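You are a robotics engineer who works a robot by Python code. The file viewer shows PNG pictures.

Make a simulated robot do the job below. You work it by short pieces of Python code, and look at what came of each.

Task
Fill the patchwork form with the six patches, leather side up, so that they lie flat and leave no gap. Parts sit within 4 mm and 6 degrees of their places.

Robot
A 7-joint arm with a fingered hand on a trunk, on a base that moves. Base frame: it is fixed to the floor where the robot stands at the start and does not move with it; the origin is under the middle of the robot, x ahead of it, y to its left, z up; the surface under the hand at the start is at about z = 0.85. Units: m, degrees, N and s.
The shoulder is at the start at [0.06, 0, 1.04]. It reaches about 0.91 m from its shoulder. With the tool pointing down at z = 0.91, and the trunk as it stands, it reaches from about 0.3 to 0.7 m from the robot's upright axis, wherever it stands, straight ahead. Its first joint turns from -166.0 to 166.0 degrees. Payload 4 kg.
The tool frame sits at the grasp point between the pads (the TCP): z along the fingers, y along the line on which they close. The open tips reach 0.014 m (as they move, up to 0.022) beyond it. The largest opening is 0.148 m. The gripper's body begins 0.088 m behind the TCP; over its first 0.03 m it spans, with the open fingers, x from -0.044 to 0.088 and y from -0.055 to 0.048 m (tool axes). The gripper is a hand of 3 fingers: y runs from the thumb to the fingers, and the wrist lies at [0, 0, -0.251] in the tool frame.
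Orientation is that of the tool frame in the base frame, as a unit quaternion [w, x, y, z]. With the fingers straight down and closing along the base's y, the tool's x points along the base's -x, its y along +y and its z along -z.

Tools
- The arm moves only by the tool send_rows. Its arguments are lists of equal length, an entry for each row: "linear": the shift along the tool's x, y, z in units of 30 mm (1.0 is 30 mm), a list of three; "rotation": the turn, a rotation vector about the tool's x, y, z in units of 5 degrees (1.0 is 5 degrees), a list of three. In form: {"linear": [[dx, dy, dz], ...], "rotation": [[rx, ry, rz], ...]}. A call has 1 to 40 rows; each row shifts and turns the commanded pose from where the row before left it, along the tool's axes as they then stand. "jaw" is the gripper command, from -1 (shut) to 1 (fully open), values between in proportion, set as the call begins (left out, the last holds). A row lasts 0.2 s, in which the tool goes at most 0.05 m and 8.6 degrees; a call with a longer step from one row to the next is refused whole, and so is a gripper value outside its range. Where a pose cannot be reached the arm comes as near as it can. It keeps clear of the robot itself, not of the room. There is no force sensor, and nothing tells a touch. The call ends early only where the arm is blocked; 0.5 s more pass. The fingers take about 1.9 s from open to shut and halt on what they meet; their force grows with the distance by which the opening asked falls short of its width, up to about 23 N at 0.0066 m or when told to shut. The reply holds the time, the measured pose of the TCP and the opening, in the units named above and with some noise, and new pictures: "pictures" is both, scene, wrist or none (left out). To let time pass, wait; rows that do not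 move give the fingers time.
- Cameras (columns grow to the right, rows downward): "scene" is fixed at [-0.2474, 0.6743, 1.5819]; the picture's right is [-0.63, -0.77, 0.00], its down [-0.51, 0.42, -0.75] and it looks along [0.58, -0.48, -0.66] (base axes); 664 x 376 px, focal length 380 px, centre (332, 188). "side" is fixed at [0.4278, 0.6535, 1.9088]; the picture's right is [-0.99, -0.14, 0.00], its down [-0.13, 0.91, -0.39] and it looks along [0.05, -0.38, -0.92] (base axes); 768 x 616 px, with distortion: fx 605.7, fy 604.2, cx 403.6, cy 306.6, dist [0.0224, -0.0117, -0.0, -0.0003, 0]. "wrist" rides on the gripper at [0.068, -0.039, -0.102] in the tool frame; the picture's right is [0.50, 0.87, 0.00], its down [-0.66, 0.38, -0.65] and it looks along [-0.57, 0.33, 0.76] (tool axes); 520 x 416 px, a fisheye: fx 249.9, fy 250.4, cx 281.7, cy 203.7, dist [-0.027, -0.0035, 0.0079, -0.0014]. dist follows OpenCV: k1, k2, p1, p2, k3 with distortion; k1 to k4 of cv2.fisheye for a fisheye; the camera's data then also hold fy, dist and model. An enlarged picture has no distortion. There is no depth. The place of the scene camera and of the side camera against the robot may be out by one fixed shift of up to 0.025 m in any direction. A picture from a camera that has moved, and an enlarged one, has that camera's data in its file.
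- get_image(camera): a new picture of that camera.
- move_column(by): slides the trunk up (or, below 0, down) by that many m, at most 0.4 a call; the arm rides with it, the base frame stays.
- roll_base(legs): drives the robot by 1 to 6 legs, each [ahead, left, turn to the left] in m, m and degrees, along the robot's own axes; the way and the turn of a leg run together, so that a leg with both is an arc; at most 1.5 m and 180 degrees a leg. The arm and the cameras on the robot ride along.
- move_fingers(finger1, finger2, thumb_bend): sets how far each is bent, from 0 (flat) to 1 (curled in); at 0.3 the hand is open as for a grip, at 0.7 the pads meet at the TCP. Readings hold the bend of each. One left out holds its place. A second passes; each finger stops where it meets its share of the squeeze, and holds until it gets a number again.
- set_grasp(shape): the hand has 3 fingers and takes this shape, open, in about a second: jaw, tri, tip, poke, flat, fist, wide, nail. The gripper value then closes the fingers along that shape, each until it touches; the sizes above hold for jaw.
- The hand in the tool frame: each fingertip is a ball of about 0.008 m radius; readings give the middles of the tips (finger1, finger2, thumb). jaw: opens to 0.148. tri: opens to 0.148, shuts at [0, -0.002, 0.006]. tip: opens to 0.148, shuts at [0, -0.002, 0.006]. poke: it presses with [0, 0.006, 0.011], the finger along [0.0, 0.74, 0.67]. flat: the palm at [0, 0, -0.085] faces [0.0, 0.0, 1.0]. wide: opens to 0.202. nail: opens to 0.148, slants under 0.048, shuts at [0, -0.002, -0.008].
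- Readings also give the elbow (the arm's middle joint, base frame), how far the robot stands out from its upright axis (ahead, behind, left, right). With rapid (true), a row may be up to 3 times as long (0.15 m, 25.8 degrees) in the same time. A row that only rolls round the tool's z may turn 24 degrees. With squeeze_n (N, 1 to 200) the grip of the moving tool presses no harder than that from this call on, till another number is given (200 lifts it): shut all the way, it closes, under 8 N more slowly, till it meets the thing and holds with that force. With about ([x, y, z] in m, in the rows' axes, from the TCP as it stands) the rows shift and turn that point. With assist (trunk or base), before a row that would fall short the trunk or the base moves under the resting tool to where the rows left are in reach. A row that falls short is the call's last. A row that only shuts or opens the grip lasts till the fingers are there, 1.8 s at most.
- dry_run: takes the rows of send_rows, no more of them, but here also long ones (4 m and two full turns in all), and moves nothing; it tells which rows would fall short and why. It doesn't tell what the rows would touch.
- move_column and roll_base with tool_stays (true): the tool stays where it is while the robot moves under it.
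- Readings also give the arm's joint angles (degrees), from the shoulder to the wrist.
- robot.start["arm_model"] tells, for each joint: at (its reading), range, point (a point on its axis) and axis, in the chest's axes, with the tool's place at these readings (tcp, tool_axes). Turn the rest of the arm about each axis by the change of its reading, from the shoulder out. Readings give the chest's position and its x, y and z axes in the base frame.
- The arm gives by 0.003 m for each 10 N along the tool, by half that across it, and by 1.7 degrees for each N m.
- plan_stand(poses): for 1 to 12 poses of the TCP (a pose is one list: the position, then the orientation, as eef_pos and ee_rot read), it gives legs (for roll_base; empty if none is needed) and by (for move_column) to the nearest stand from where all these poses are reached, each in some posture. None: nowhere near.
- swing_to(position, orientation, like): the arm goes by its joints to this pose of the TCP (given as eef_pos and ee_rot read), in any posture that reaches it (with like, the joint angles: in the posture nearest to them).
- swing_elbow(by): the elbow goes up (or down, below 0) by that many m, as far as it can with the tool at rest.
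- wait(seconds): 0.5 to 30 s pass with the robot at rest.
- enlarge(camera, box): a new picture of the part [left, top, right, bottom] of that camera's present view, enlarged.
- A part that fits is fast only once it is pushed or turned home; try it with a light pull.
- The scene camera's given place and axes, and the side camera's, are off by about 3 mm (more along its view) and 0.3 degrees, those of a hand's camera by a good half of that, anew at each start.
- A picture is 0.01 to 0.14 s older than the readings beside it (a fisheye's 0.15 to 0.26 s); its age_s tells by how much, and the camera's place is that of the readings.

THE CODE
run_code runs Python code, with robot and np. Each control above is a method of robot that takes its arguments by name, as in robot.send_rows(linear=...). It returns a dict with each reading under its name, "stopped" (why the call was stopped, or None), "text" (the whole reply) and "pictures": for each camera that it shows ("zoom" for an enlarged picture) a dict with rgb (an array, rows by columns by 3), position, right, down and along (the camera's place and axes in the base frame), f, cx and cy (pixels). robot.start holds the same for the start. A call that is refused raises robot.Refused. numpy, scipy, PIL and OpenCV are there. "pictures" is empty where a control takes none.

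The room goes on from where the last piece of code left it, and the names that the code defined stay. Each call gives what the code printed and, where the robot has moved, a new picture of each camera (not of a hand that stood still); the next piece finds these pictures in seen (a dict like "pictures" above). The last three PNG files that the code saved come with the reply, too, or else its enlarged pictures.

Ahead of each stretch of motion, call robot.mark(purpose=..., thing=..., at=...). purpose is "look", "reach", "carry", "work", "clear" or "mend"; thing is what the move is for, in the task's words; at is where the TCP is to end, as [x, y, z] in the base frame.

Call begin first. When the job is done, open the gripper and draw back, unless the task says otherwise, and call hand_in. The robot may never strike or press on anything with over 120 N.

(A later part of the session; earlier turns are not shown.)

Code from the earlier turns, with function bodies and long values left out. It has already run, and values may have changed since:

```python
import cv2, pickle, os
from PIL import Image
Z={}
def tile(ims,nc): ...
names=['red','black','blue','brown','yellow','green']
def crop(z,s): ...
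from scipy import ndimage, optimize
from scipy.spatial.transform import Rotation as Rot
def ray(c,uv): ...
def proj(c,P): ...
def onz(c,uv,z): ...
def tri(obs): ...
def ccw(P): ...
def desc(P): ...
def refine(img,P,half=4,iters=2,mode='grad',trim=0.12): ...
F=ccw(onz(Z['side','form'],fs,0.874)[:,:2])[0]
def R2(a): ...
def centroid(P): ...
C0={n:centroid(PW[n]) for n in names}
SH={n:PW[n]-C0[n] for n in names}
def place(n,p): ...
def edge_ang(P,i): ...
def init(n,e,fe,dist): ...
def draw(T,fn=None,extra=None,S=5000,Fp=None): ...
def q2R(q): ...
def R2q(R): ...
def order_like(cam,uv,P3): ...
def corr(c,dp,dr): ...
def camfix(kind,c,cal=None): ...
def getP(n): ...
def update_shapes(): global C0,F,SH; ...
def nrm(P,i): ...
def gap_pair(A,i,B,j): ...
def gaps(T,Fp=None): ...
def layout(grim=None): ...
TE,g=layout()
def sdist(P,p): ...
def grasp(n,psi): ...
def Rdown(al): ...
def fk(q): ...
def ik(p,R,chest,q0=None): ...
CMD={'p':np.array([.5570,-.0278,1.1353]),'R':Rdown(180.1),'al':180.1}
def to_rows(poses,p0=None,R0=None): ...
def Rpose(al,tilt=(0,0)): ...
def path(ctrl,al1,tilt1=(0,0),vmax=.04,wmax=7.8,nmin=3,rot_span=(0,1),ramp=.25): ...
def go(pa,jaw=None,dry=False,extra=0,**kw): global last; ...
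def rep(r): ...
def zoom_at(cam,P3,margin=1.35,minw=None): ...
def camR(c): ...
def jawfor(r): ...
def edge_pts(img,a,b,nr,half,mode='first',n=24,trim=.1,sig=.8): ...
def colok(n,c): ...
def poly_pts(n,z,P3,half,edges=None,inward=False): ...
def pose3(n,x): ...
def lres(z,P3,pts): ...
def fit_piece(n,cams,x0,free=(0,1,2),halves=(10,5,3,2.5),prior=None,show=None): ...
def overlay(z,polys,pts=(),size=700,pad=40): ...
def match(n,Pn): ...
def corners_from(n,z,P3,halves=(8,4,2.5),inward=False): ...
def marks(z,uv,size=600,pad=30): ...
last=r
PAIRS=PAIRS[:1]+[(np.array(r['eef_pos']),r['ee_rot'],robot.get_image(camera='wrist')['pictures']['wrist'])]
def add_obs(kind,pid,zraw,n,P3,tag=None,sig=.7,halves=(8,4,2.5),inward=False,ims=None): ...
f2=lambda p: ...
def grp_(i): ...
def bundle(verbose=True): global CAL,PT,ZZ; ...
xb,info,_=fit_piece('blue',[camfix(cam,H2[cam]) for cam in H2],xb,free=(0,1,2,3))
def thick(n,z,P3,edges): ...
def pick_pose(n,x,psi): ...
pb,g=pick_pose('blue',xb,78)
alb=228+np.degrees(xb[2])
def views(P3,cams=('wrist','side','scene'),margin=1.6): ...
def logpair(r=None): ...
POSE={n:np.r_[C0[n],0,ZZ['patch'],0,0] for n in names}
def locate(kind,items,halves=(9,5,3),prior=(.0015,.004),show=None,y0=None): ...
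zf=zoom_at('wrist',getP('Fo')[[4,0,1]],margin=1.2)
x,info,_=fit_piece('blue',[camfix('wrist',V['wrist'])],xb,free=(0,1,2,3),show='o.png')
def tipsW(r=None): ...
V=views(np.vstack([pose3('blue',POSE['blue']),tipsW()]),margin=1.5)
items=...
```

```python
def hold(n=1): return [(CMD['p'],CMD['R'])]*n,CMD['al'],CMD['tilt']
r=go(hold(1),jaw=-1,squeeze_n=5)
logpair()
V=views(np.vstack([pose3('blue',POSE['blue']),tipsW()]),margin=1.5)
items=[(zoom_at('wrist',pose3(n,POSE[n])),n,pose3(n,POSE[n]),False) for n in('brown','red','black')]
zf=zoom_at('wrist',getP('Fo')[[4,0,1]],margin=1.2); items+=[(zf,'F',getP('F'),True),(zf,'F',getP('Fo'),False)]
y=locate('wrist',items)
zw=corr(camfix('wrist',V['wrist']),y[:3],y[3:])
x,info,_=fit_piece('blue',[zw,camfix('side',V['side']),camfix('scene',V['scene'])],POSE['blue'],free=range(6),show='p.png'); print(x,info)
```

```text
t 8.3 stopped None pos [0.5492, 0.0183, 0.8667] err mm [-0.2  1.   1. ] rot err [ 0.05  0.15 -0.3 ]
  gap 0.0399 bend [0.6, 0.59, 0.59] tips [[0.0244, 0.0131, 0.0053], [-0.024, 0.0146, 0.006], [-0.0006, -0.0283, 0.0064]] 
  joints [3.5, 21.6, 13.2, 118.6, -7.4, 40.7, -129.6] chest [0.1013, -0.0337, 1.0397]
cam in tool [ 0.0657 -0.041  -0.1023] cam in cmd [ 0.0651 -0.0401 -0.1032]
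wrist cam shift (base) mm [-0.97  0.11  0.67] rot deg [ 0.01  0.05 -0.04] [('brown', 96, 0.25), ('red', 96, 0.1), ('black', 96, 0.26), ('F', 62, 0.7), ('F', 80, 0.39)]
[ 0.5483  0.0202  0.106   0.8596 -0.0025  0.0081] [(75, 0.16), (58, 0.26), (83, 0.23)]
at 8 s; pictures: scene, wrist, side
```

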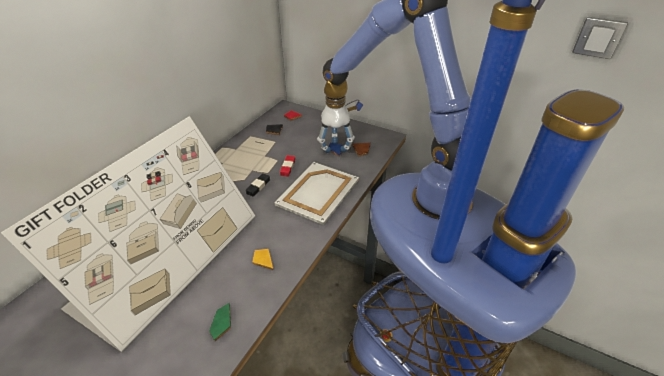

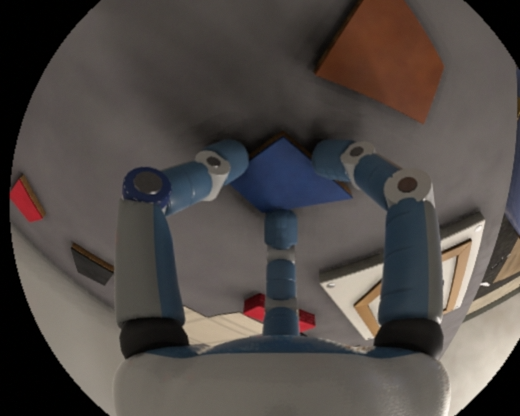

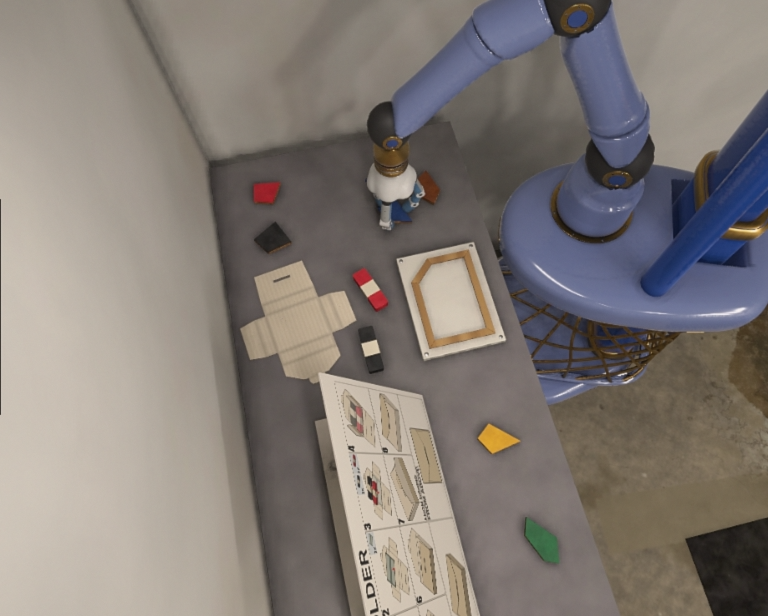

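View /workdir/runs/start0/p.png

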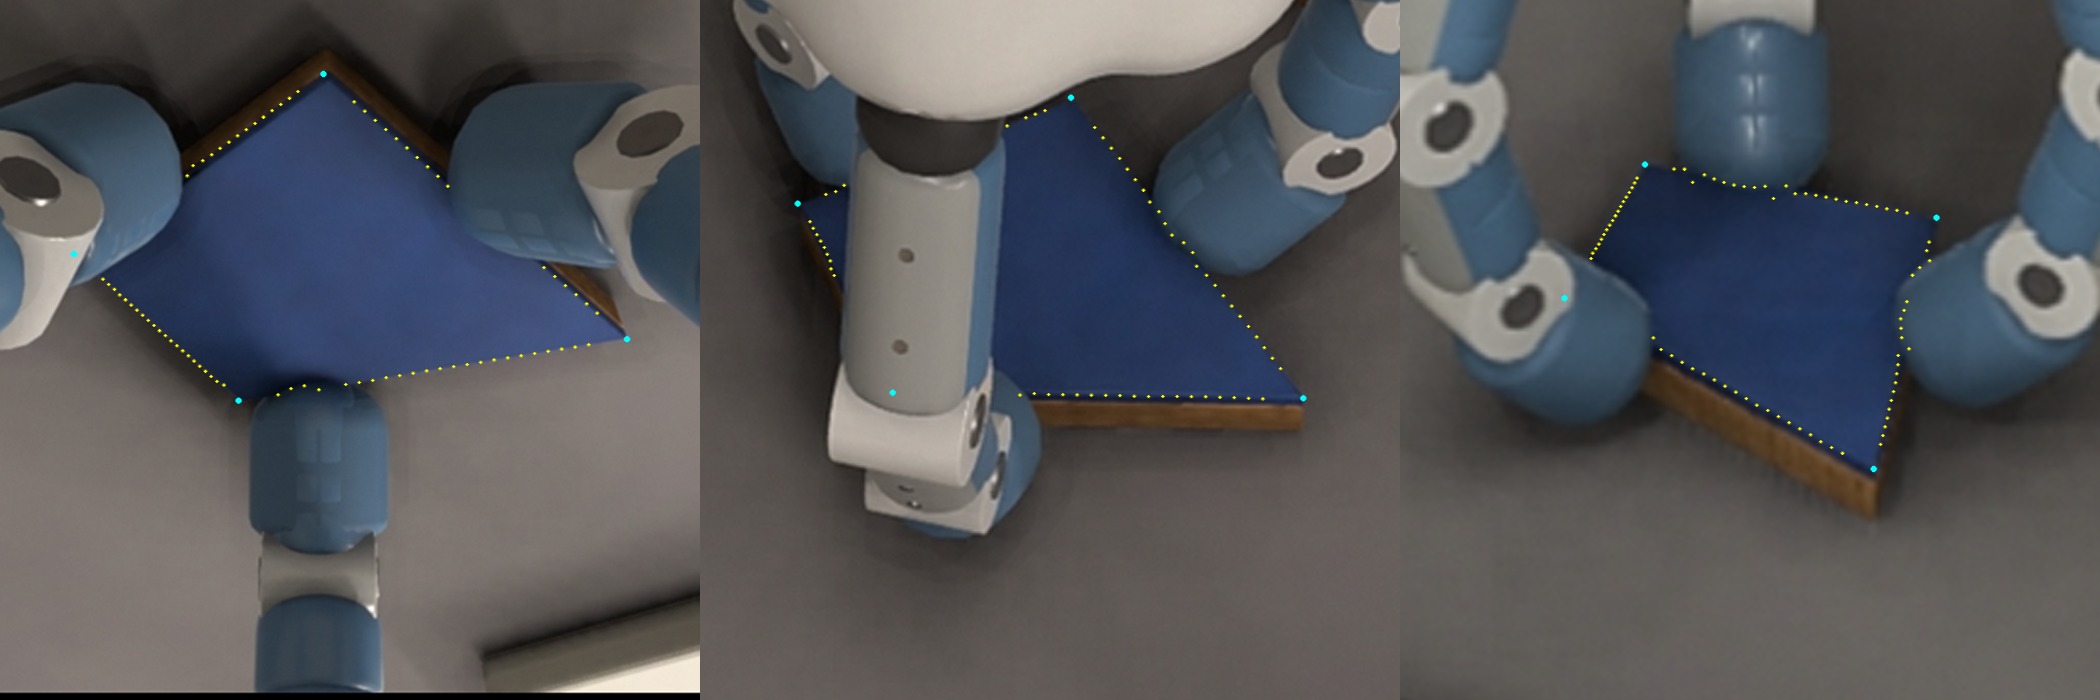

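```python
xg=x.copy(); Cg=corr(camfix('wrist',V['wrist']),y[:3],y[3:])
def in_cam(n,x,z): return (pose3(n,x)-z['position'])@camR(z)
def from_cam(n,Pc,z):
    P=Pc@camR(z).T+z['position']; S=np.c_[SH[n],np.zeros(len(P))]
    Rr,_=Rot.align_vectors(P-P.mean(0),S-S.mean(0)); c=P.mean(0)-Rr.apply(S.mean(0)); nz=Rr.apply([0,0,1.]); ax=np.cross([0,0,1.],nz); ex=Rot.from_rotvec(-ax).apply(Rr.apply([1.,0,0]))
    return np.array([c[0],c[1],np.arctan2(ex[1],ex[0]),c[2],ax[0],ax[1]])
HELD=in_cam('blue',xg,Cg)
robot.mark(purpose='carry',thing='the blue patch',at=[0.414,0.137,0.882])
r=go(path([CMD['p']+[0,0,.022]],CMD['al'],vmax=.008))
c=logpair(); x0=from_cam('blue',HELD,camfix('wrist',c))
V=views(pose3('blue',x0),margin=1.9)
x,info,_=fit_piece('blue',[camfix('wrist',V['wrist'])],x0,free=range(6),prior=[.003,.003,.1,.002,.05,.05]); print(x0,x,info)
x,info,_=fit_piece('blue',[camfix('side',V['side']),camfix('scene',V['scene'])],x0,free=range(6)); print(x,info)
```

```text
t 9.4 stopped None pos [0.549, 0.0186, 0.8895] err mm [-0.4  1.3  1.8] rot err [ 0.   0.  -0.3]
  gap 0.0408 bend [0.6, 0.59, 0.58] tips [[0.0244, 0.0131, 0.0053], [-0.024, 0.0146, 0.006], [-0.0003, -0.0283, 0.0051]] 
  joints [4.3, 19.1, 13.8, 117.6, -6.4, 44.1, -130.5] chest [0.1012, -0.0337, 1.0397]
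cam in tool [ 0.0678 -0.04   -0.1009] cam in cmd [ 0.0672 -0.0386 -0.1027]
[ 0.547   0.0194  0.1058  0.8805 -0.0016  0.0059] [ 0.5466  0.0205  0.1007  0.8797 -0.0142 -0.0161] [(75, 0.06)]
[ 0.5484  0.0192  0.1057  0.8811 -0.0014  0.0081] [(58, 0.2), (78, 0.22)]
at 9 s; pictures: scene, wrist, side, 154_zoom.png, 156_zoom.png, 158_zoom.png
```

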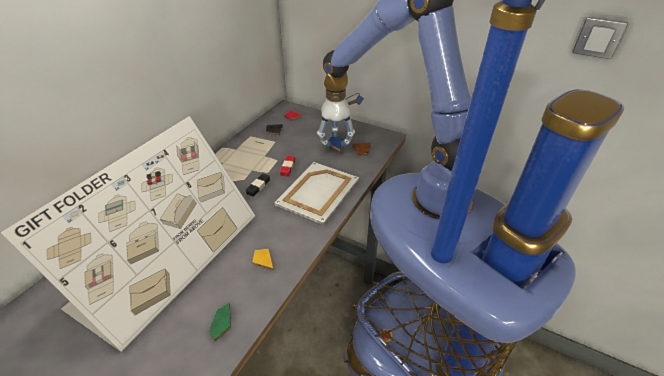

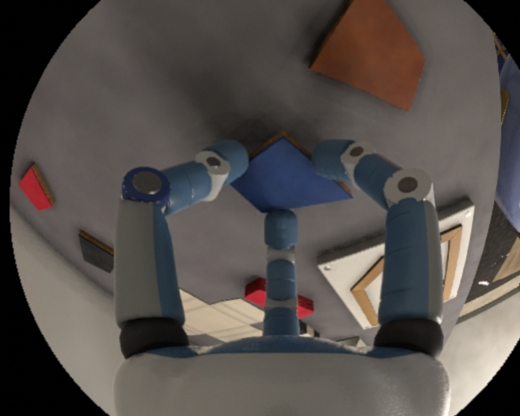

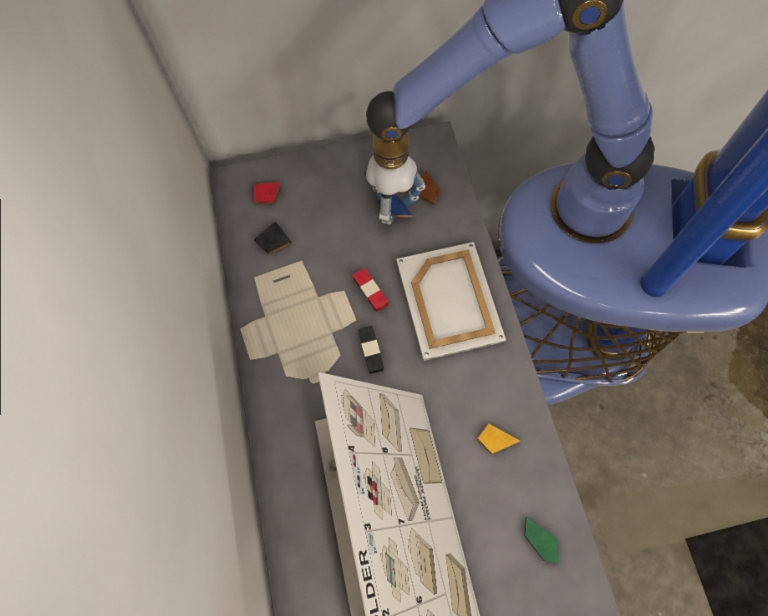

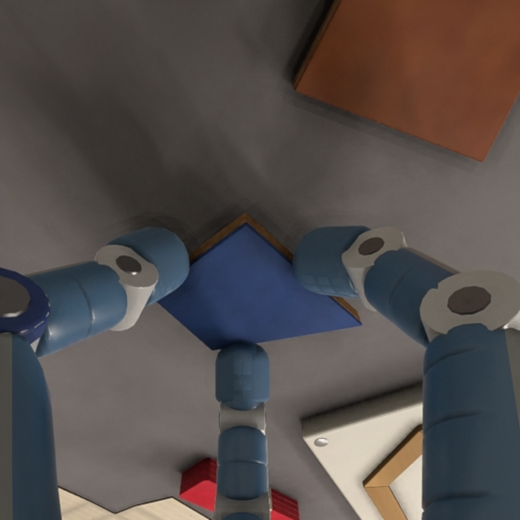

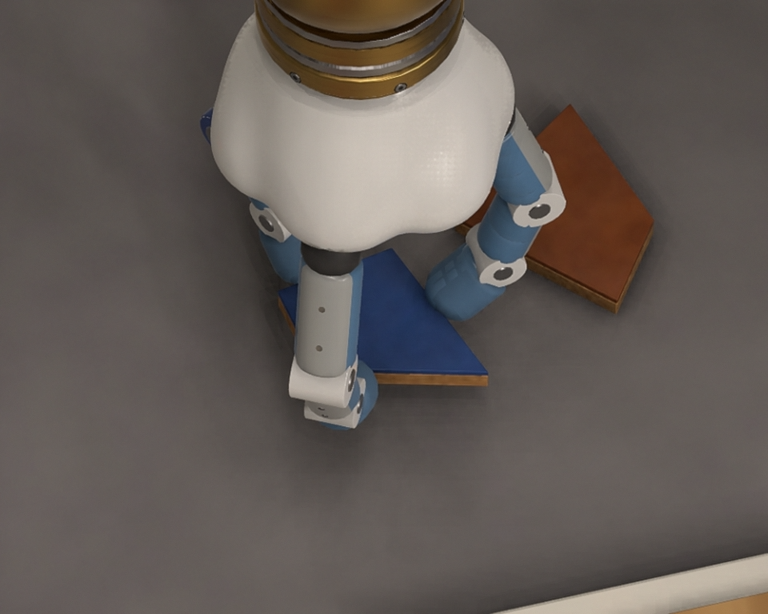

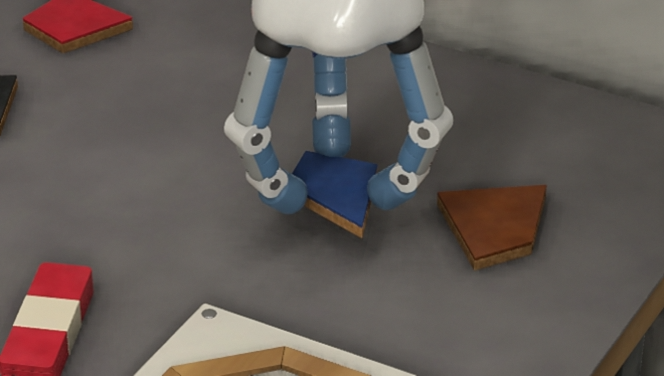

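```python
zs_f=zoom_at('side',getP('Fo'),margin=1.15); zc_f=zoom_at('scene',getP('Fo'),margin=1.15)
def formpoly(y,off=0):
    a,b,c=y[3:6]; L=np.array([[a/2+off,b/2-c+off*.41421],[a/2-c+off*.41421,b/2+off],[-a/2-off,b/2+off],[-a/2-off,-b/2-off],[a/2+off,-b/2-off]])
    return np.c_[L@R2(y[2]).T+y[:2],np.full(5,y[6])]
yF=np.r_[(F[2]+F[4])/2,edge_ang(F,3),.149,.097,.0335,ZZ['rim'],.0132]
cams=[camfix('side',zs_f),camfix('scene',zc_f),camfix('side',Z['side','form']),camfix('scene',Z['scene','form'])]
for h in(4,3,2.5):
    PI=[poly_pts('F',z,formpoly(yF),h,inward=True) for z in cams]; PO=[poly_pts('F',z,formpoly(yF,yF[7]),h) for z in cams]
    yF=optimize.least_squares(lambda y:np.concatenate([lres(z,formpoly(y),p) for z,p in zip(cams,PI)]+[lres(z,formpoly(y,y[7]),p) for z,p in zip(cams,PO)]),yF,loss='cauchy',x_scale=1e-3).x
print(yF,(formpoly(yF)[:,:2]-F)*1000)
for z,p in zip(cams,PI):
    e=lres(z,formpoly(yF),p); I=np.array([i for i,_ in p]); print([round(float(np.median(e[I==i])),2) for i in range(5)])
F=formpoly(yF)[:,:2]; F3=formpoly(yF); Fo3=formpoly(yF,yF[7]); ZRIM=yF[6]; ZFL=ZRIM-.003; TH=.0087
T0=TE
TG,g=layout(grim=.0006); print(g); 
for n in names: print(n,TG[n][:2],round(np.degrees(TG[n][2]),2))
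def wrap(a): return (a+180)%360-180
def cmd_for(x,tgt,ztop):
    """commanded TCP and yaw that bring the held patch from pose x to tgt (x,y,angle) with its top at ztop"""
    da=wrap(np.degrees(tgt[2]-x[2])); d=R2(np.radians(da))@(x[:2]-CMD['p'][:2])
    return np.r_[tgt[:2]-d,CMD['p'][2]+ztop-x[3]],CMD['al']+da
pt,al=cmd_for(x,TG['blue'],ZRIM+TH+.005); print(pt,al)
robot.mark(purpose='carry',thing='the blue patch',at=[float(pt[0]),float(pt[1]),float(pt[2]-.007)])
p0=CMD['p']; r=go(path([p0+[0,0,.03],pt+[0,0,.04],pt],al,vmax=.03,rot_span=(0,.9)),extra=2)
xh=np.r_[TG['blue'],ZRIM+TH+.005,0,0]
logpair(); V=views(pose3('blue',xh),margin=1.9)
x,info,_=fit_piece('blue',[camfix('side',V['side']),camfix('scene',V['scene'])],xh,free=range(6),halves=(12,6,3,2.5),show='q.png'); print(x,info,(x-xh)*1000)
```

```text
[ 0.4184  0.1916 -1.1938  0.1499  0.0973  0.0335  0.8668  0.0134] [[ 0.4958 -0.1747]
 [ 0.5389 -0.1815]
 [ 0.1624  0.3616]
 [-0.2512  0.2917]
 [ 0.3931 -0.3915]]
[-0.11, -0.06, -0.9, -0.09, 0.17]
[0.38, -0.16, 0.32, 0.22, 0.19]
[-0.33, -0.07, 0.67, -0.11, 0.08]
[0.31, -0.12, 0.08, 0.1, 0.2]
0.0016892069456809326
red [0.3759 0.2322] -171.75
black [0.4235 0.2441] 57.24
blue [0.4138 0.1363] -94.3
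brown [0.3946 0.1841] -224.55
yellow [0.4403 0.1975] 52.73
green [0.4539 0.1559] -67.65
[0.4117 0.1357 0.8871] 133.93604746658866
t 13.9 stopped None pos [0.4118, 0.1365, 0.8878] err mm [0.1 0.8 0.7] rot err [0.   0.   0.16]
  gap 0.0406 bend [0.6, 0.59, 0.58] tips [[0.0237, 0.0131, 0.0061], [-0.024, 0.0135, 0.0059], [-0.0003, -0.0283, 0.0051]] 
  joints [-21.9, 6.7, 12.9, 135.2, -2.4, 38.2, -7.4] chest [0.1012, -0.0336, 1.0397]
cam in tool [ 0.0672 -0.0377 -0.1023] cam in cmd [ 0.0675 -0.0373 -0.103 ]
[ 0.4154  0.1375 -1.646   0.8811  0.0071  0.0359] [(31, 0.16), (52, 0.25)] [ 1.6118  1.2173 -0.0701  0.6177  7.08   35.9381]
at 14 s; pictures: scene, wrist, side, q.png
```

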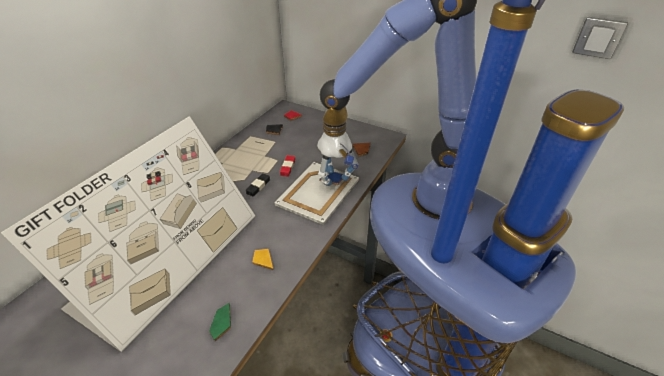

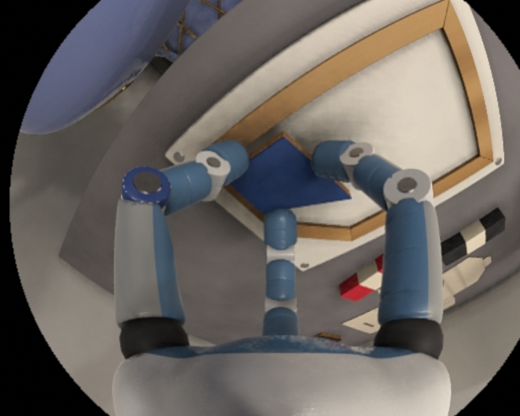

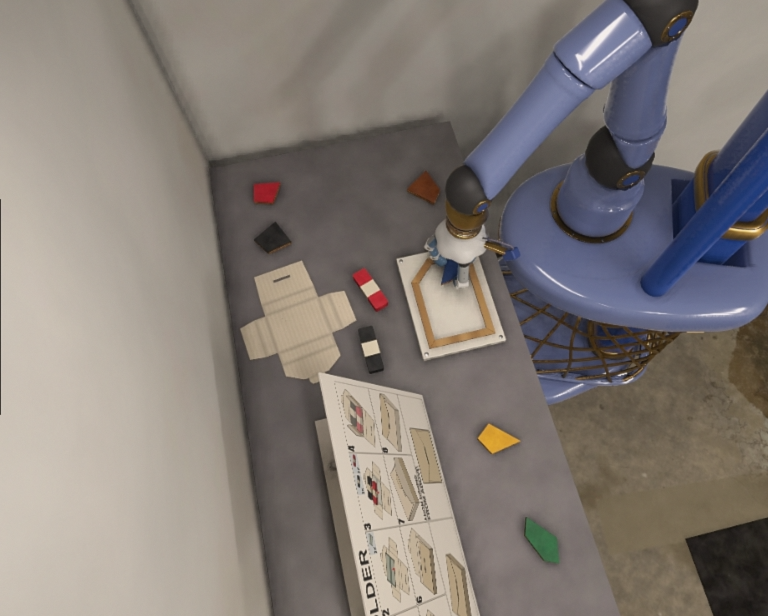

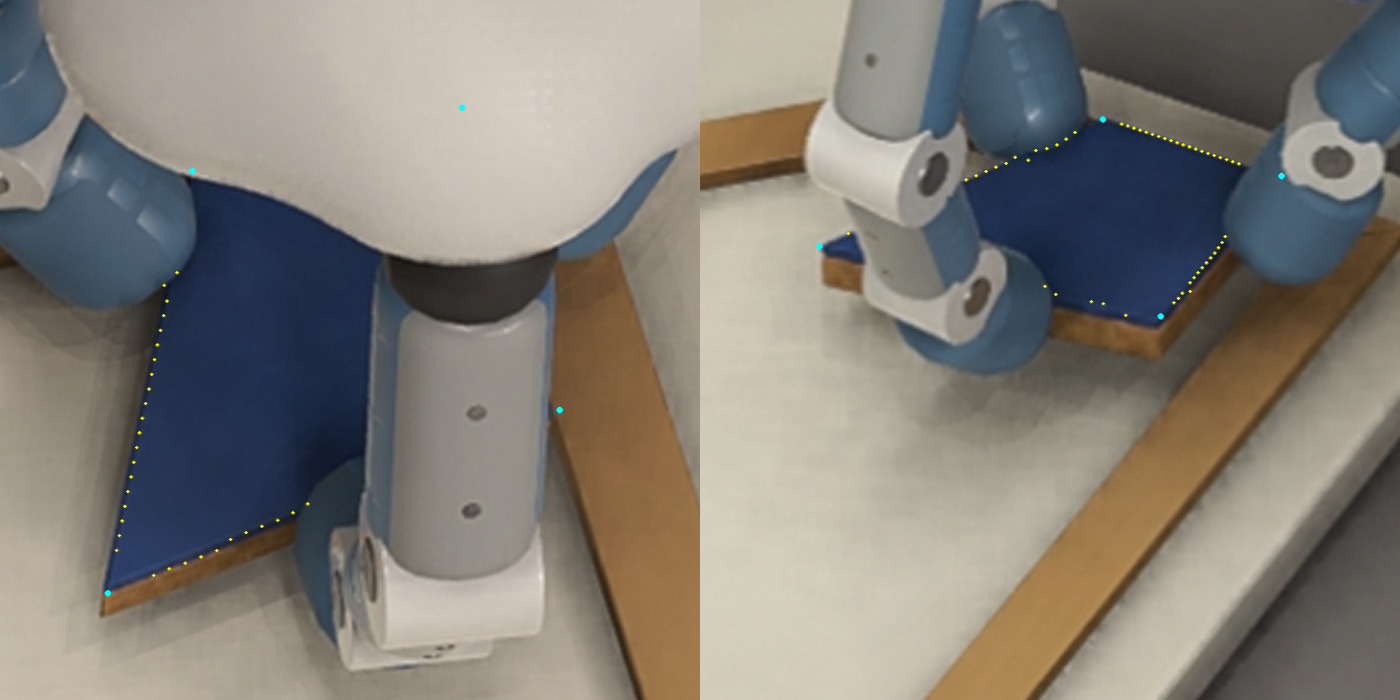

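```python
def form_items(kind,near=None,placed=()):
    zf=zoom_at(kind,Fo3,margin=1.1); it=[(zf,'F',F3,True),(zf,'F',Fo3,False)]
    for n in placed: it.append((zf,n,pose3(n,POSE[n]),False))
    return it
def rim_items(zs,placed=()):
    it=[]
    for z in zs:
        it+=[(z,'F',F3,True),(z,'F',Fo3,False)]+[(z,n,pose3(n,POSE[n]),False) for n in placed]
    return it
zA=V['wrist']; zB=zoom_at('wrist',np.vstack([Fo3[[2,3]],F3.mean(0)]),margin=1.1)
y=locate('wrist',rim_items([zA,zB]),show='r.png')
zw=corr(camfix('wrist',zA),y[:3],y[3:])
print('rigid from grasp',from_cam('blue',HELD,zw))
pr=[.01,.01,.3,.005,.004,.004]
x,info,_=fit_piece('blue',[zw],xh,free=range(6),prior=pr,show='s.png'); print(x,info,(x-xh)*1000)
x,info,_=fit_piece('blue',[camfix('side',V['side']),camfix('scene',V['scene'])],xh,free=range(4)); print(x,info,(x-xh)*1000)
x,info,_=fit_piece('blue',[zw,camfix('side',V['side']),camfix('scene',V['scene'])],xh,free=range(6),prior=pr); print(x,info,(x-xh)*1000)
```

```text
wrist cam shift (base) mm [ 1.12 -3.54  0.76] rot deg [0.24 0.22 0.32] [('F', 43, 0.21), ('F', 34, 0.17), ('F', 48, 0.15), ('F', 45, 0.16)]
rigid from grasp [ 0.4157  0.1366 -1.6366  0.8805  0.0111  0.0047]
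[ 0.4153  0.1371 -1.6588  0.8816 -0.0061  0.0408] [(76, 0.09)] [  1.5628   0.7973 -12.8993   1.1116  -6.097   40.771 ]
[ 0.4153  0.138  -1.6499  0.8812  0.      0.    ] [(30, 0.11), (56, 0.47)] [ 1.5661  1.689  -3.9392  0.7353  0.      0.    ]
[ 0.4153  0.1371 -1.6521  0.8815  0.0009  0.0351] [(76, 0.23), (30, 0.19), (51, 1.03)] [ 1.5124  0.7405 -6.1246  0.9994  0.9432 35.1053]
at 14 s; pictures: r.png, s.png
```

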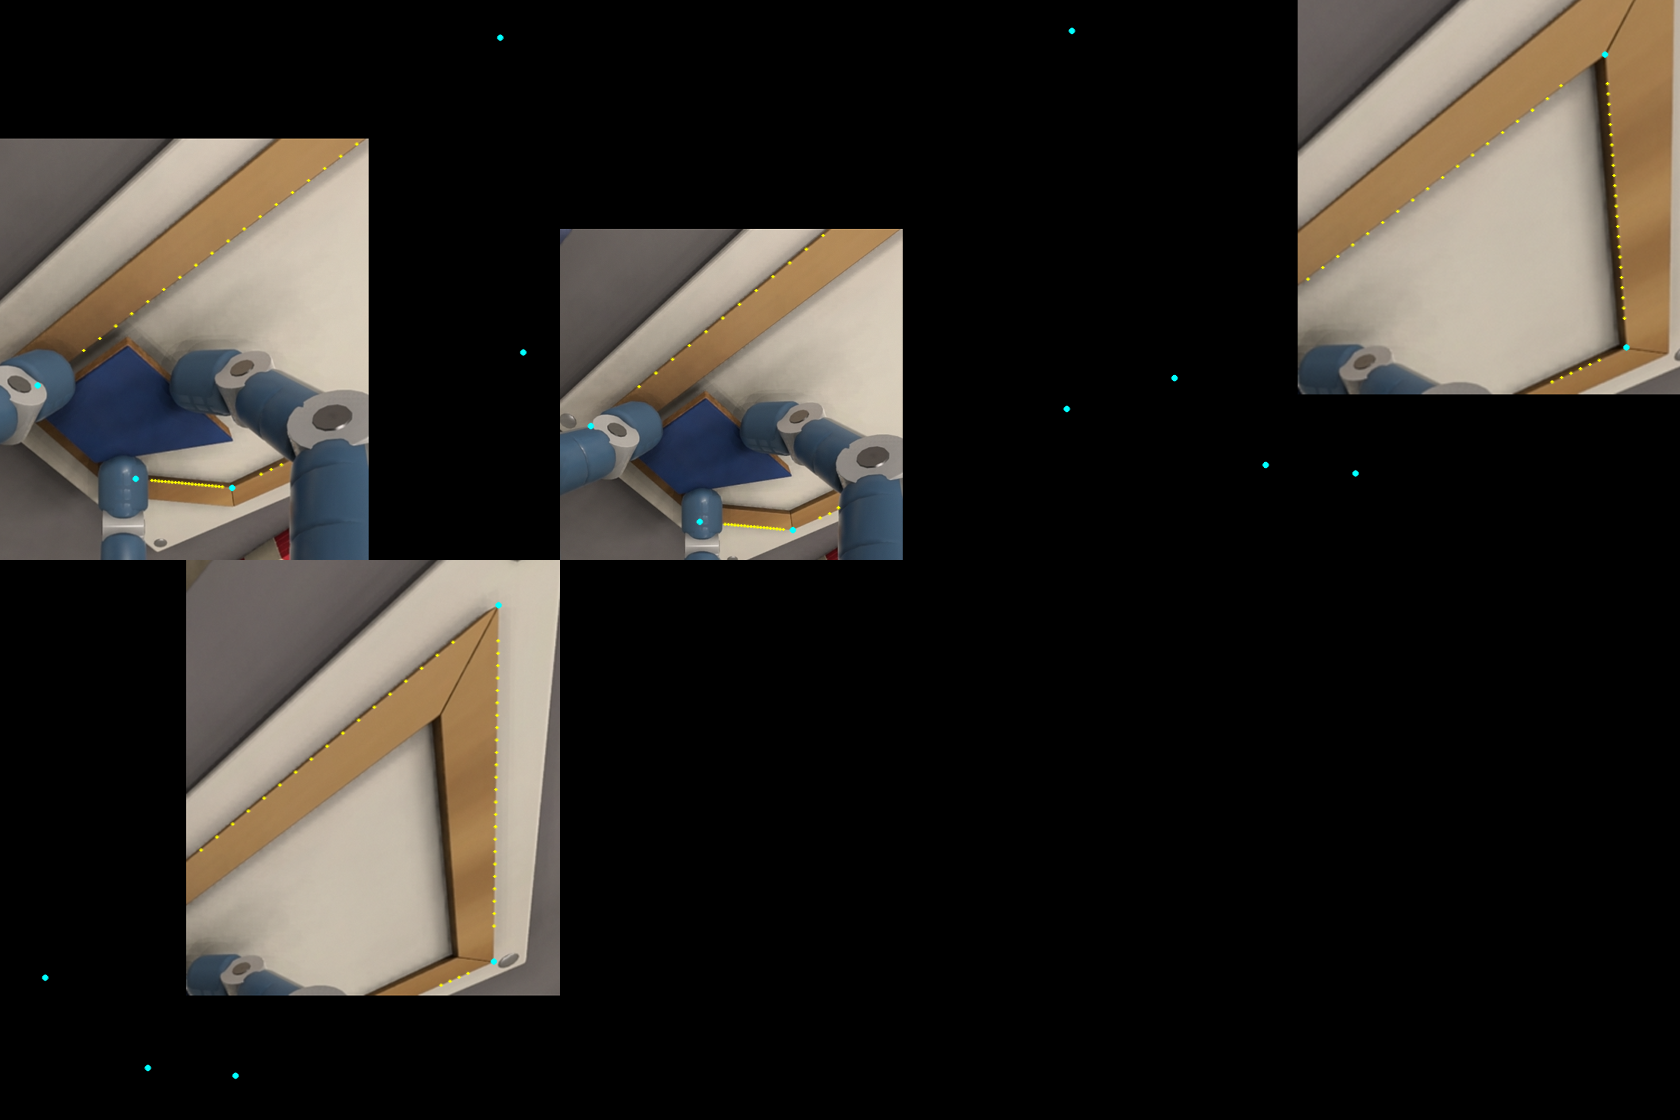

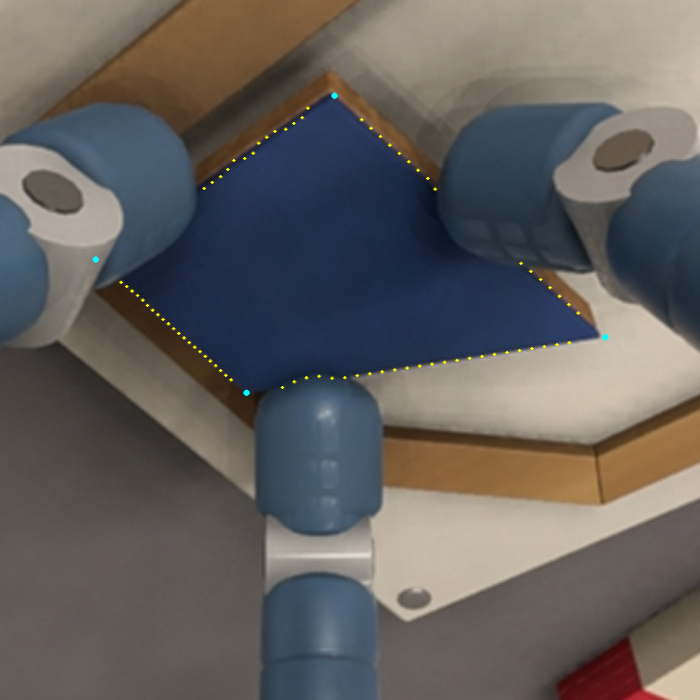

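```python
TL=.00175
def edge_pts2(img,a,b,nr,half,near,n=24,trim=.1,sig=.8):
    ts=np.linspace(trim,1-trim,n); s=np.arange(-half-4,half+2.01,0.25); L=np.linalg.norm(b-a); d=(b-a)/L
    w=max(1,min(4,L*(1-2*trim)/n/2)); prof=0
    for o in np.linspace(-w,w,5):
        pts=a+ts[:,None,None]*(b-a)+s[None,:,None]*nr+o*d
        prof=prof+np.stack([ndimage.map_coordinates(img[...,k],[pts[...,1],pts[...,0]],order=1,mode='constant',cval=np.nan) for k in range(3)],-1)/5
    out=[]
    for t,p in zip(ts,prof):
        if np.isnan(p).any(): continue
        ci=p[:6].mean(0); G=ndimage.gaussian_filter1d(p,sig*4,axis=0,order=1,mode='nearest')*4
        if near=='brown': g=np.maximum(G[:,1],0)
        elif near: u=ci/np.linalg.norm(ci); g=np.linalg.norm(G-np.outer(G@u,u),axis=1)
        else: g=np.linalg.norm(G,axis=1)
        pk=[j for j in range(14,len(s)-8) if g[j]>=g[j-1] and g[j]>g[j+1]]
        if not pk: continue
        m=max(g[j] for j in pk)
        if m<1.5: continue
        j=[j for j in pk if g[j]>=max(1.5,.35*m)][0]
        dj=(g[j-1]-g[j+1])/(2*(g[j-1]-2*g[j]+g[j+1])+1e-12)
        out.append((a+t*(b-a)+(s[j]+dj*.25)*nr,p[max(0,j-14)],p[min(len(s)-1,j+12)]))
    return out
def isfinger(c):
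    r,g,b=c; return g>1.22*r and b>1.45*r and b<1.55*g
def seg(z,P3,i,near):
    Q=P3[[i,(i+1)%len(P3)]]
    if near:
        nz=np.cross(P3[1]-P3[0],P3[2]-P3[1]); Q=Q-TL*nz/np.linalg.norm(nz)
    return proj(z,Q)
def poly_pts(n,z,P3,half,edges=None,inward=False):
    img=z['rgb'].astype(float); cen=proj(z,P3).mean(0); res=[]
    for i in (edges if edges is not None else range(len(P3))):
        if n=='F':
            a,b=seg(z,P3,i,False); d=(b-a)/np.linalg.norm(b-a); nr=np.array([d[1],-d[0]])
            if (nr@(a-cen)<0)!=inward: nr=-nr
            res+=[((i,False),p) for p,c in edge_pts(img,a,b,nr,half,n=int(np.clip(np.linalg.norm(b-a)/9,16,70))) if colok(n,c)]; continue
        near=bool((z['position']-P3[i])[:2]@nrm(P3[:,:2],i)>0)
        a,b=seg(z,P3,i,near); d=(b-a)/np.linalg.norm(b-a); nr=np.array([d[1],-d[0]])
        if nr@(a-cen)<0: nr=-nr
        wide=near and np.linalg.norm(a-seg(z,P3,i,False)[0])*abs(nr@(a-seg(z,P3,i,False)[0]))/max(1e-9,np.linalg.norm(a-seg(z,P3,i,False)[0]))>.7
        mode=('brown' if n in('brown','yellow')[:1] else True) if wide else False
        res+=[((i,near),p) for p,ci,co in edge_pts2(img,a,b,nr,half,mode) if colok(n,ci) and not isfinger(co) and not(n=='blue' and isfinger(ci))]
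    return res
def lres(z,P3,pts):
    if not pts: return np.zeros(0)
    S={k:seg(z,P3,*k) for k in {k for k,_ in pts}}; A=np.array([S[k] for k,_ in pts]); Q=np.array([p for _,p in pts]); a=A[:,0]; d=A[:,1]-a; d/=np.linalg.norm(d,axis=1)[:,None]
    return (Q-a)[:,0]*d[:,1]-(Q-a)[:,1]*d[:,0]
def edge_report(z,P3,pts):
    e=lres(z,P3,pts); K=[k for k,_ in pts]; sc_=np.linalg.norm(P3.mean(0)-z['position'])/z['f']*1000
    return {('e%d%s'%(k[0],'n' if k[1] else '')):(K.count(k),round(float(np.median(e[[kk==k for kk in K]])*sc_),2)) for k in sorted(set(K))}
# refit the outlines from the clear first views
SH_old={n:SH[n].copy() for n in names}
for n in names:
    cams=[camfix('side',Z['side',n]),camfix('scene',Z['scene',n])]; P=getP(n).copy(); m=len(P)
    for h in(3,2.5):
        PTS=[poly_pts(n,z,P,h) for z in cams]
        mk=lambda v:np.c_[v[:2*m].reshape(-1,2),np.full(m,v[-1])]
        s=optimize.least_squares(lambda v:np.concatenate([lres(z,mk(v),p)*w for z,p,w in zip(cams,PTS,(1,.7))]+[(v[:-1]-getP(n)[:,:2].ravel())/.001,[(v[-1]-ZZ['patch'])/.0001]]),np.r_[P[:,:2].ravel(),P[0,2]],loss='cauchy',x_scale=1e-3); P=mk(s.x)
    print(n,np.round((P-getP(n))*1000,2).tolist()); desc(P[:,:2])
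    for z,p in zip(cams,PTS): print('    ',edge_report(z,P,p))
    SHn=globals().setdefault('SHN',{}); SHn[n]=P
```

```text
red [[0.11, -0.17, 0.03], [0.66, -0.15, 0.03], [0.5, 0.0, 0.03], [0.05, -0.05, 0.03]]
  area 2012 len [38.  49.5 52.9 40.9] ang [99.3 98.8 71.9 90. ]
     {'e0n': (24, 0.02), 'e1n': (24, 0.01), 'e2': (24, 0.01), 'e3': (24, 0.02)}
     {'e0n': (24, -0.08), 'e1n': (24, -0.09), 'e2': (24, -0.11), 'e3': (24, -0.16)}
black [[0.14, -0.19, 0.07], [0.6, -0.27, 0.07], [0.54, 0.05, 0.07], [0.34, 0.09, 0.07]]
  area 2556 len [41.  49.7 57.1 56.3] ang [ 90.1 108.   81.1  80.8]
     {'e0n': (24, 0.03), 'e1n': (24, 0.01), 'e2': (24, -0.04), 'e3': (24, -0.01)}
     {'e0': (24, -0.17), 'e1n': (24, -0.1), 'e2n': (24, 0.3), 'e3': (24, 0.06)}
blue [[-0.02, -0.53, 0.27], [0.34, -0.44, 0.27], [-0.02, 0.05, 0.27], [-0.16, 0.02, 0.27]]
  area 1945 len [55.3 56.8 40.8 32.2] ang [115.6  55.1  99.4  89.9]
     {'e0n': (24, 0.01), 'e1': (24, -0.01), 'e2': (24, 0.02), 'e3n': (24, 0.01)}
     {'e0n': (24, -0.03), 'e1n': (24, 0.04), 'e2': (24, -0.06), 'e3': (24, -0.05)}
brown [[0.29, -0.08, 0.03], [0.09, -0.28, 0.03], [0.32, -0.4, 0.03], [0.2, -0.11, 0.03]]
  area 2627 len [63.3 34.3 54.5 60.3] ang [ 80.7  80.9 127.2  71.3]
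     {'e0n': (24, 0.0), 'e1n': (24, 0.02), 'e2': (24, -0.03), 'e3': (24, 0.01)}
     {'e0n': (24, -0.01), 'e1n': (24, -0.11), 'e2n': (24, 0.2), 'e3': (24, -0.06)}
yellow [[-0.26, -0.19, 0.77], [-0.31, -0.28, 0.77], [0.28, 0.06, 0.77], [0.04, 0.21, 0.77]]
  area 1818 len [34.6 53.4 60.2 31.8] ang [ 99.2 109.   52.5  99.3]
     {'e0n': (24, 0.03), 'e1n': (24, -0.06), 'e2': (24, 0.05), 'e3': (24, -0.05)}
     {'e0': (24, -0.15), 'e1n': (24, 0.66), 'e2': (24, -0.2), 'e3': (24, 0.31)}
green [[0.15, 0.11, 0.24], [0.37, -0.23, 0.24], [0.45, 0.02, 0.24], [-0.23, 0.67, 0.24], [0.19, -0.05, 0.24]]
  area 2045 len [46.1 23.9 37.5 55.9 28.2] ang [135.  135.4  80.3 124.7  64.6]
     {'e0n': (24, 0.01), 'e1n': (24, -0.01), 'e2': (24, -0.05), 'e3': (24, 0.09), 'e4n': (24, 0.01)}
     {'e0': (24, -0.04), 'e1n': (24, 0.08), 'e2n': (24, 0.11), 'e3n': (24, -0.38), 'e4': (24, -0.03)}
at 14 s; pictures: none, as the robot has not moved
```

```python
for n in names:
    P=SHN[n][:,:2]*.75+getP(n)[:,:2]*.25; C0[n]=centroid(P); SH[n]=P-C0[n]
    if n!='blue': POSE[n]=np.r_[C0[n],0,ZZ['patch']+.0001,0,0]
TE,g=layout(); print('even gap',g)
TG,g=layout(grim=.0008); print('inner gap',g)
def locate(kind,items,halves=(9,5,3),prior=(.003,.004),show=None,y0=None,quiet=False):
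    y=np.zeros(6) if y0 is None else np.array(y0); Zs=[camfix(kind,it[0]) for it in items]
    for h in halves:
        PTS=[poly_pts(it[1],corr(z,y[:3],y[3:]),it[2],h,inward=it[3]) for z,it in zip(Zs,items)]
        def res(y): return np.concatenate([lres(corr(z,y[:3],y[3:]),it[2],p)/.6 for z,it,p in zip(Zs,items,PTS)]+[y[:3]/prior[0],y[3:]/prior[1]])
        y=optimize.least_squares(res,y,loss='cauchy',f_scale=max(1,h/2.5),x_scale=1e-3).x
    info=[(it[1],len(p),round(float(np.median(np.abs(lres(corr(z,y[:3],y[3:]),it[2],p)))),2) if p else None) for z,it,p in zip(Zs,items,PTS)]
    if show:
        ims={}
        for z,it,p in zip(Zs,items,PTS):
            im=ims.setdefault(id(it[0]),cv2.resize(z['rgb'],None,fx=1.5,fy=1.5,interpolation=cv2.INTER_CUBIC))
            for _,q in p: cv2.circle(im,tuple(np.round(((q+.5)*1.5-.5)*16).astype(int).tolist()),18,(255,255,0),-1,cv2.LINE_AA,4)
        Image.fromarray(tile(list(ims.values()),2)).save(show)
    A=camR(Zs[0])
    if not quiet: print(kind,'cam shift (base) mm',np.round(A@y[:3]*1000,2),'rot deg',np.round(np.degrees(A@y[3:]),2),info)
    return y
zC=zoom_at('wrist',Fo3[[0,1,4]],margin=1.2)
y=locate('wrist',rim_items([zA,zB,zC]))
zw=corr(camfix('wrist',zA),y[:3],y[3:]); xh=np.r_[TG['blue'],ZRIM+TH+.005,0,0]
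fx=[camfix('side',V['side']),camfix('scene',V['scene'])]
def show_dev(tag,x,xh,info): d=x-xh; print(tag,'dxy mm',np.round(d[:2]*1000,2),'dyaw %.2f'%wrap(np.degrees(d[2])),'ztop %.4f'%x[3],'tilt deg',np.round(np.degrees(x[4:]),2),info)
x,info,_=fit_piece('blue',[zw],xh,free=range(6),prior=pr); show_dev('wrist',x,xh,info)
x,info,_=fit_piece('blue',fx,xh,free=range(6),prior=pr); show_dev('fixed',x,xh,info)
x,info,PT_=fit_piece('blue',[zw]+fx,xh,free=range(4),prior=pr); show_dev('all flat',x,xh,info)
x,info,PT_=fit_piece('blue',[zw]+fx,xh,free=range(6),prior=pr,show='t.png'); show_dev('all',x,xh,info)
for z,p in zip([zw]+fx,PT_): print(edge_report(z,pose3('blue',x),p))
```

```text
even gap 0.0012113970708492634
inner gap 0.0017380024990922304
wrist cam shift (base) mm [ 1.   -3.37  0.59] rot deg [0.23 0.16 0.31] [('F', 71, 0.99), ('F', 51, 0.3), ('F', 62, 0.46), ('F', 81, 0.12), ('F', 32, 0.19), ('F', 30, 0.28)]
wrist dxy mm [2.5  0.23] dyaw -0.34 ztop 0.8802 tilt deg [-0.19  1.05] [(69, 0.06)]
fixed dxy mm [1.66 1.  ] dyaw -0.83 ztop 0.8809 tilt deg [-0.05  0.54] [(24, 0.21), (43, 0.09)]
all flat dxy mm [2.73 0.32] dyaw 0.59 ztop 0.8799 tilt deg [0. 0.] [(71, 0.29), (25, 2.31), (45, 0.2)]
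all dxy mm [1.96 0.46] dyaw 0.43 ztop 0.8810 tilt deg [0.77 1.46] [(69, 0.37), (24, 0.41), (45, 0.33)]
{'e0': (18, -0.01), 'e1n': (16, 0.1), 'e2n': (14, 0.19), 'e3': (21, -0.15)}
{'e0': (18, 0.06), 'e1n': (6, -0.1)}
{'e0': (4, 0.14), 'e1n': (7, -1.04), 'e2n': (14, -0.09), 'e3': (20, 0.22)}
at 14 s; pictures: none, as the robot has not moved
```

```python
xe=xh+[.0020,.0006,0,.0003,0,0]
pt,al=cmd_for(xe,TG['blue'],ZRIM+TH+.0015); print(pt,al)
r=go(path([pt],al,nmin=2),extra=3); logpair()
def measure(n,xh,placed=(),show='m1.png',show2=None,pr=[.01,.01,.3,.005,.004,.004]):
    V=views(pose3(n,xh),margin=1.9); zA=V['wrist']
    zB=zoom_at('wrist',Fo3[[2,3,4]],margin=1.05); zC=zoom_at('wrist',Fo3[[0,1,4]],margin=1.1)
    items=rim_items([zA,zB,zC],placed)
    y=locate('wrist',items,show=show2); zw=corr(camfix('wrist',zA),y[:3],y[3:]); fx=[camfix('side',V['side']),camfix('scene',V['scene'])]
    x,info,_=fit_piece(n,[zw],xh,free=range(6),prior=pr); show_dev('wrist',x,xh,info)
    x,info,_=fit_piece(n,fx,xh,free=range(6),prior=pr); show_dev('fixed',x,xh,info)
    x,info,P_=fit_piece(n,[zw]+fx,xh,free=range(6),prior=pr); show_dev('all  ',x,xh,info)
    for z,p in zip([zw]+fx,P_): print('    ',edge_report(z,pose3(n,x),p))
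    ims=[overlay(z,[pose3(n,x)],p,size=600) for z,p in zip([zw]+fx,P_)]
    Image.fromarray(tile(ims,3)).save(show)
    return x,V,zw
xh=np.r_[TG['blue'],ZRIM+TH+.0015,0,0]
x,V,zw=measure('blue',xh,show='u.png',show2='v.png')
```

```text
[0.4097 0.1351 0.8833] 133.93604746658866
t 15.0 stopped None pos [0.4102, 0.1361, 0.8835] err mm [0.5 1.  0.2] rot err [0.   0.   0.16]
  gap 0.0406 bend [0.6, 0.59, 0.58] tips [[0.0237, 0.0131, 0.0061], [-0.024, 0.0135, 0.0059], [-0.0003, -0.0283, 0.0051]] 
  joints [-22.1, 7.1, 12.9, 135.7, -2.6, 37.3, -7.1] chest [0.1012, -0.0337, 1.0397]
cam in tool [ 0.0673 -0.038  -0.1028] cam in cmd [ 0.0675 -0.0371 -0.103 ]
wrist cam shift (base) mm [ 0.67 -2.82 -0.08] rot deg [0.28 0.   0.14] [('F', 70, 0.86), ('F', 60, 0.34), ('F', 77, 0.28), ('F', 98, 0.13), ('F', 30, 0.23), ('F', 37, 0.27)]
wrist dxy mm [0.6  0.22] dyaw -0.30 ztop 0.8761 tilt deg [-0.22  0.95] [(68, 0.06)]
fixed dxy mm [0.07 0.76] dyaw -0.33 ztop 0.8767 tilt deg [-0.04  0.66] [(24, 0.14), (46, 0.18)]
all   dxy mm [0.14 0.38] dyaw -0.09 ztop 0.8768 tilt deg [0.35 1.57] [(69, 0.14), (24, 0.14), (46, 0.19)]
     {'e0': (18, 0.01), 'e1n': (16, 0.07), 'e2n': (14, 0.08), 'e3': (21, -0.04)}
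     {'e0': (18, 0.05), 'e1n': (6, -0.0)}
     {'e0': (4, -0.02), 'e1n': (7, -0.7), 'e2n': (15, -0.01), 'e3': (20, 0.11)}
at 15 s; pictures: scene, wrist, side, v.png, u.png
```

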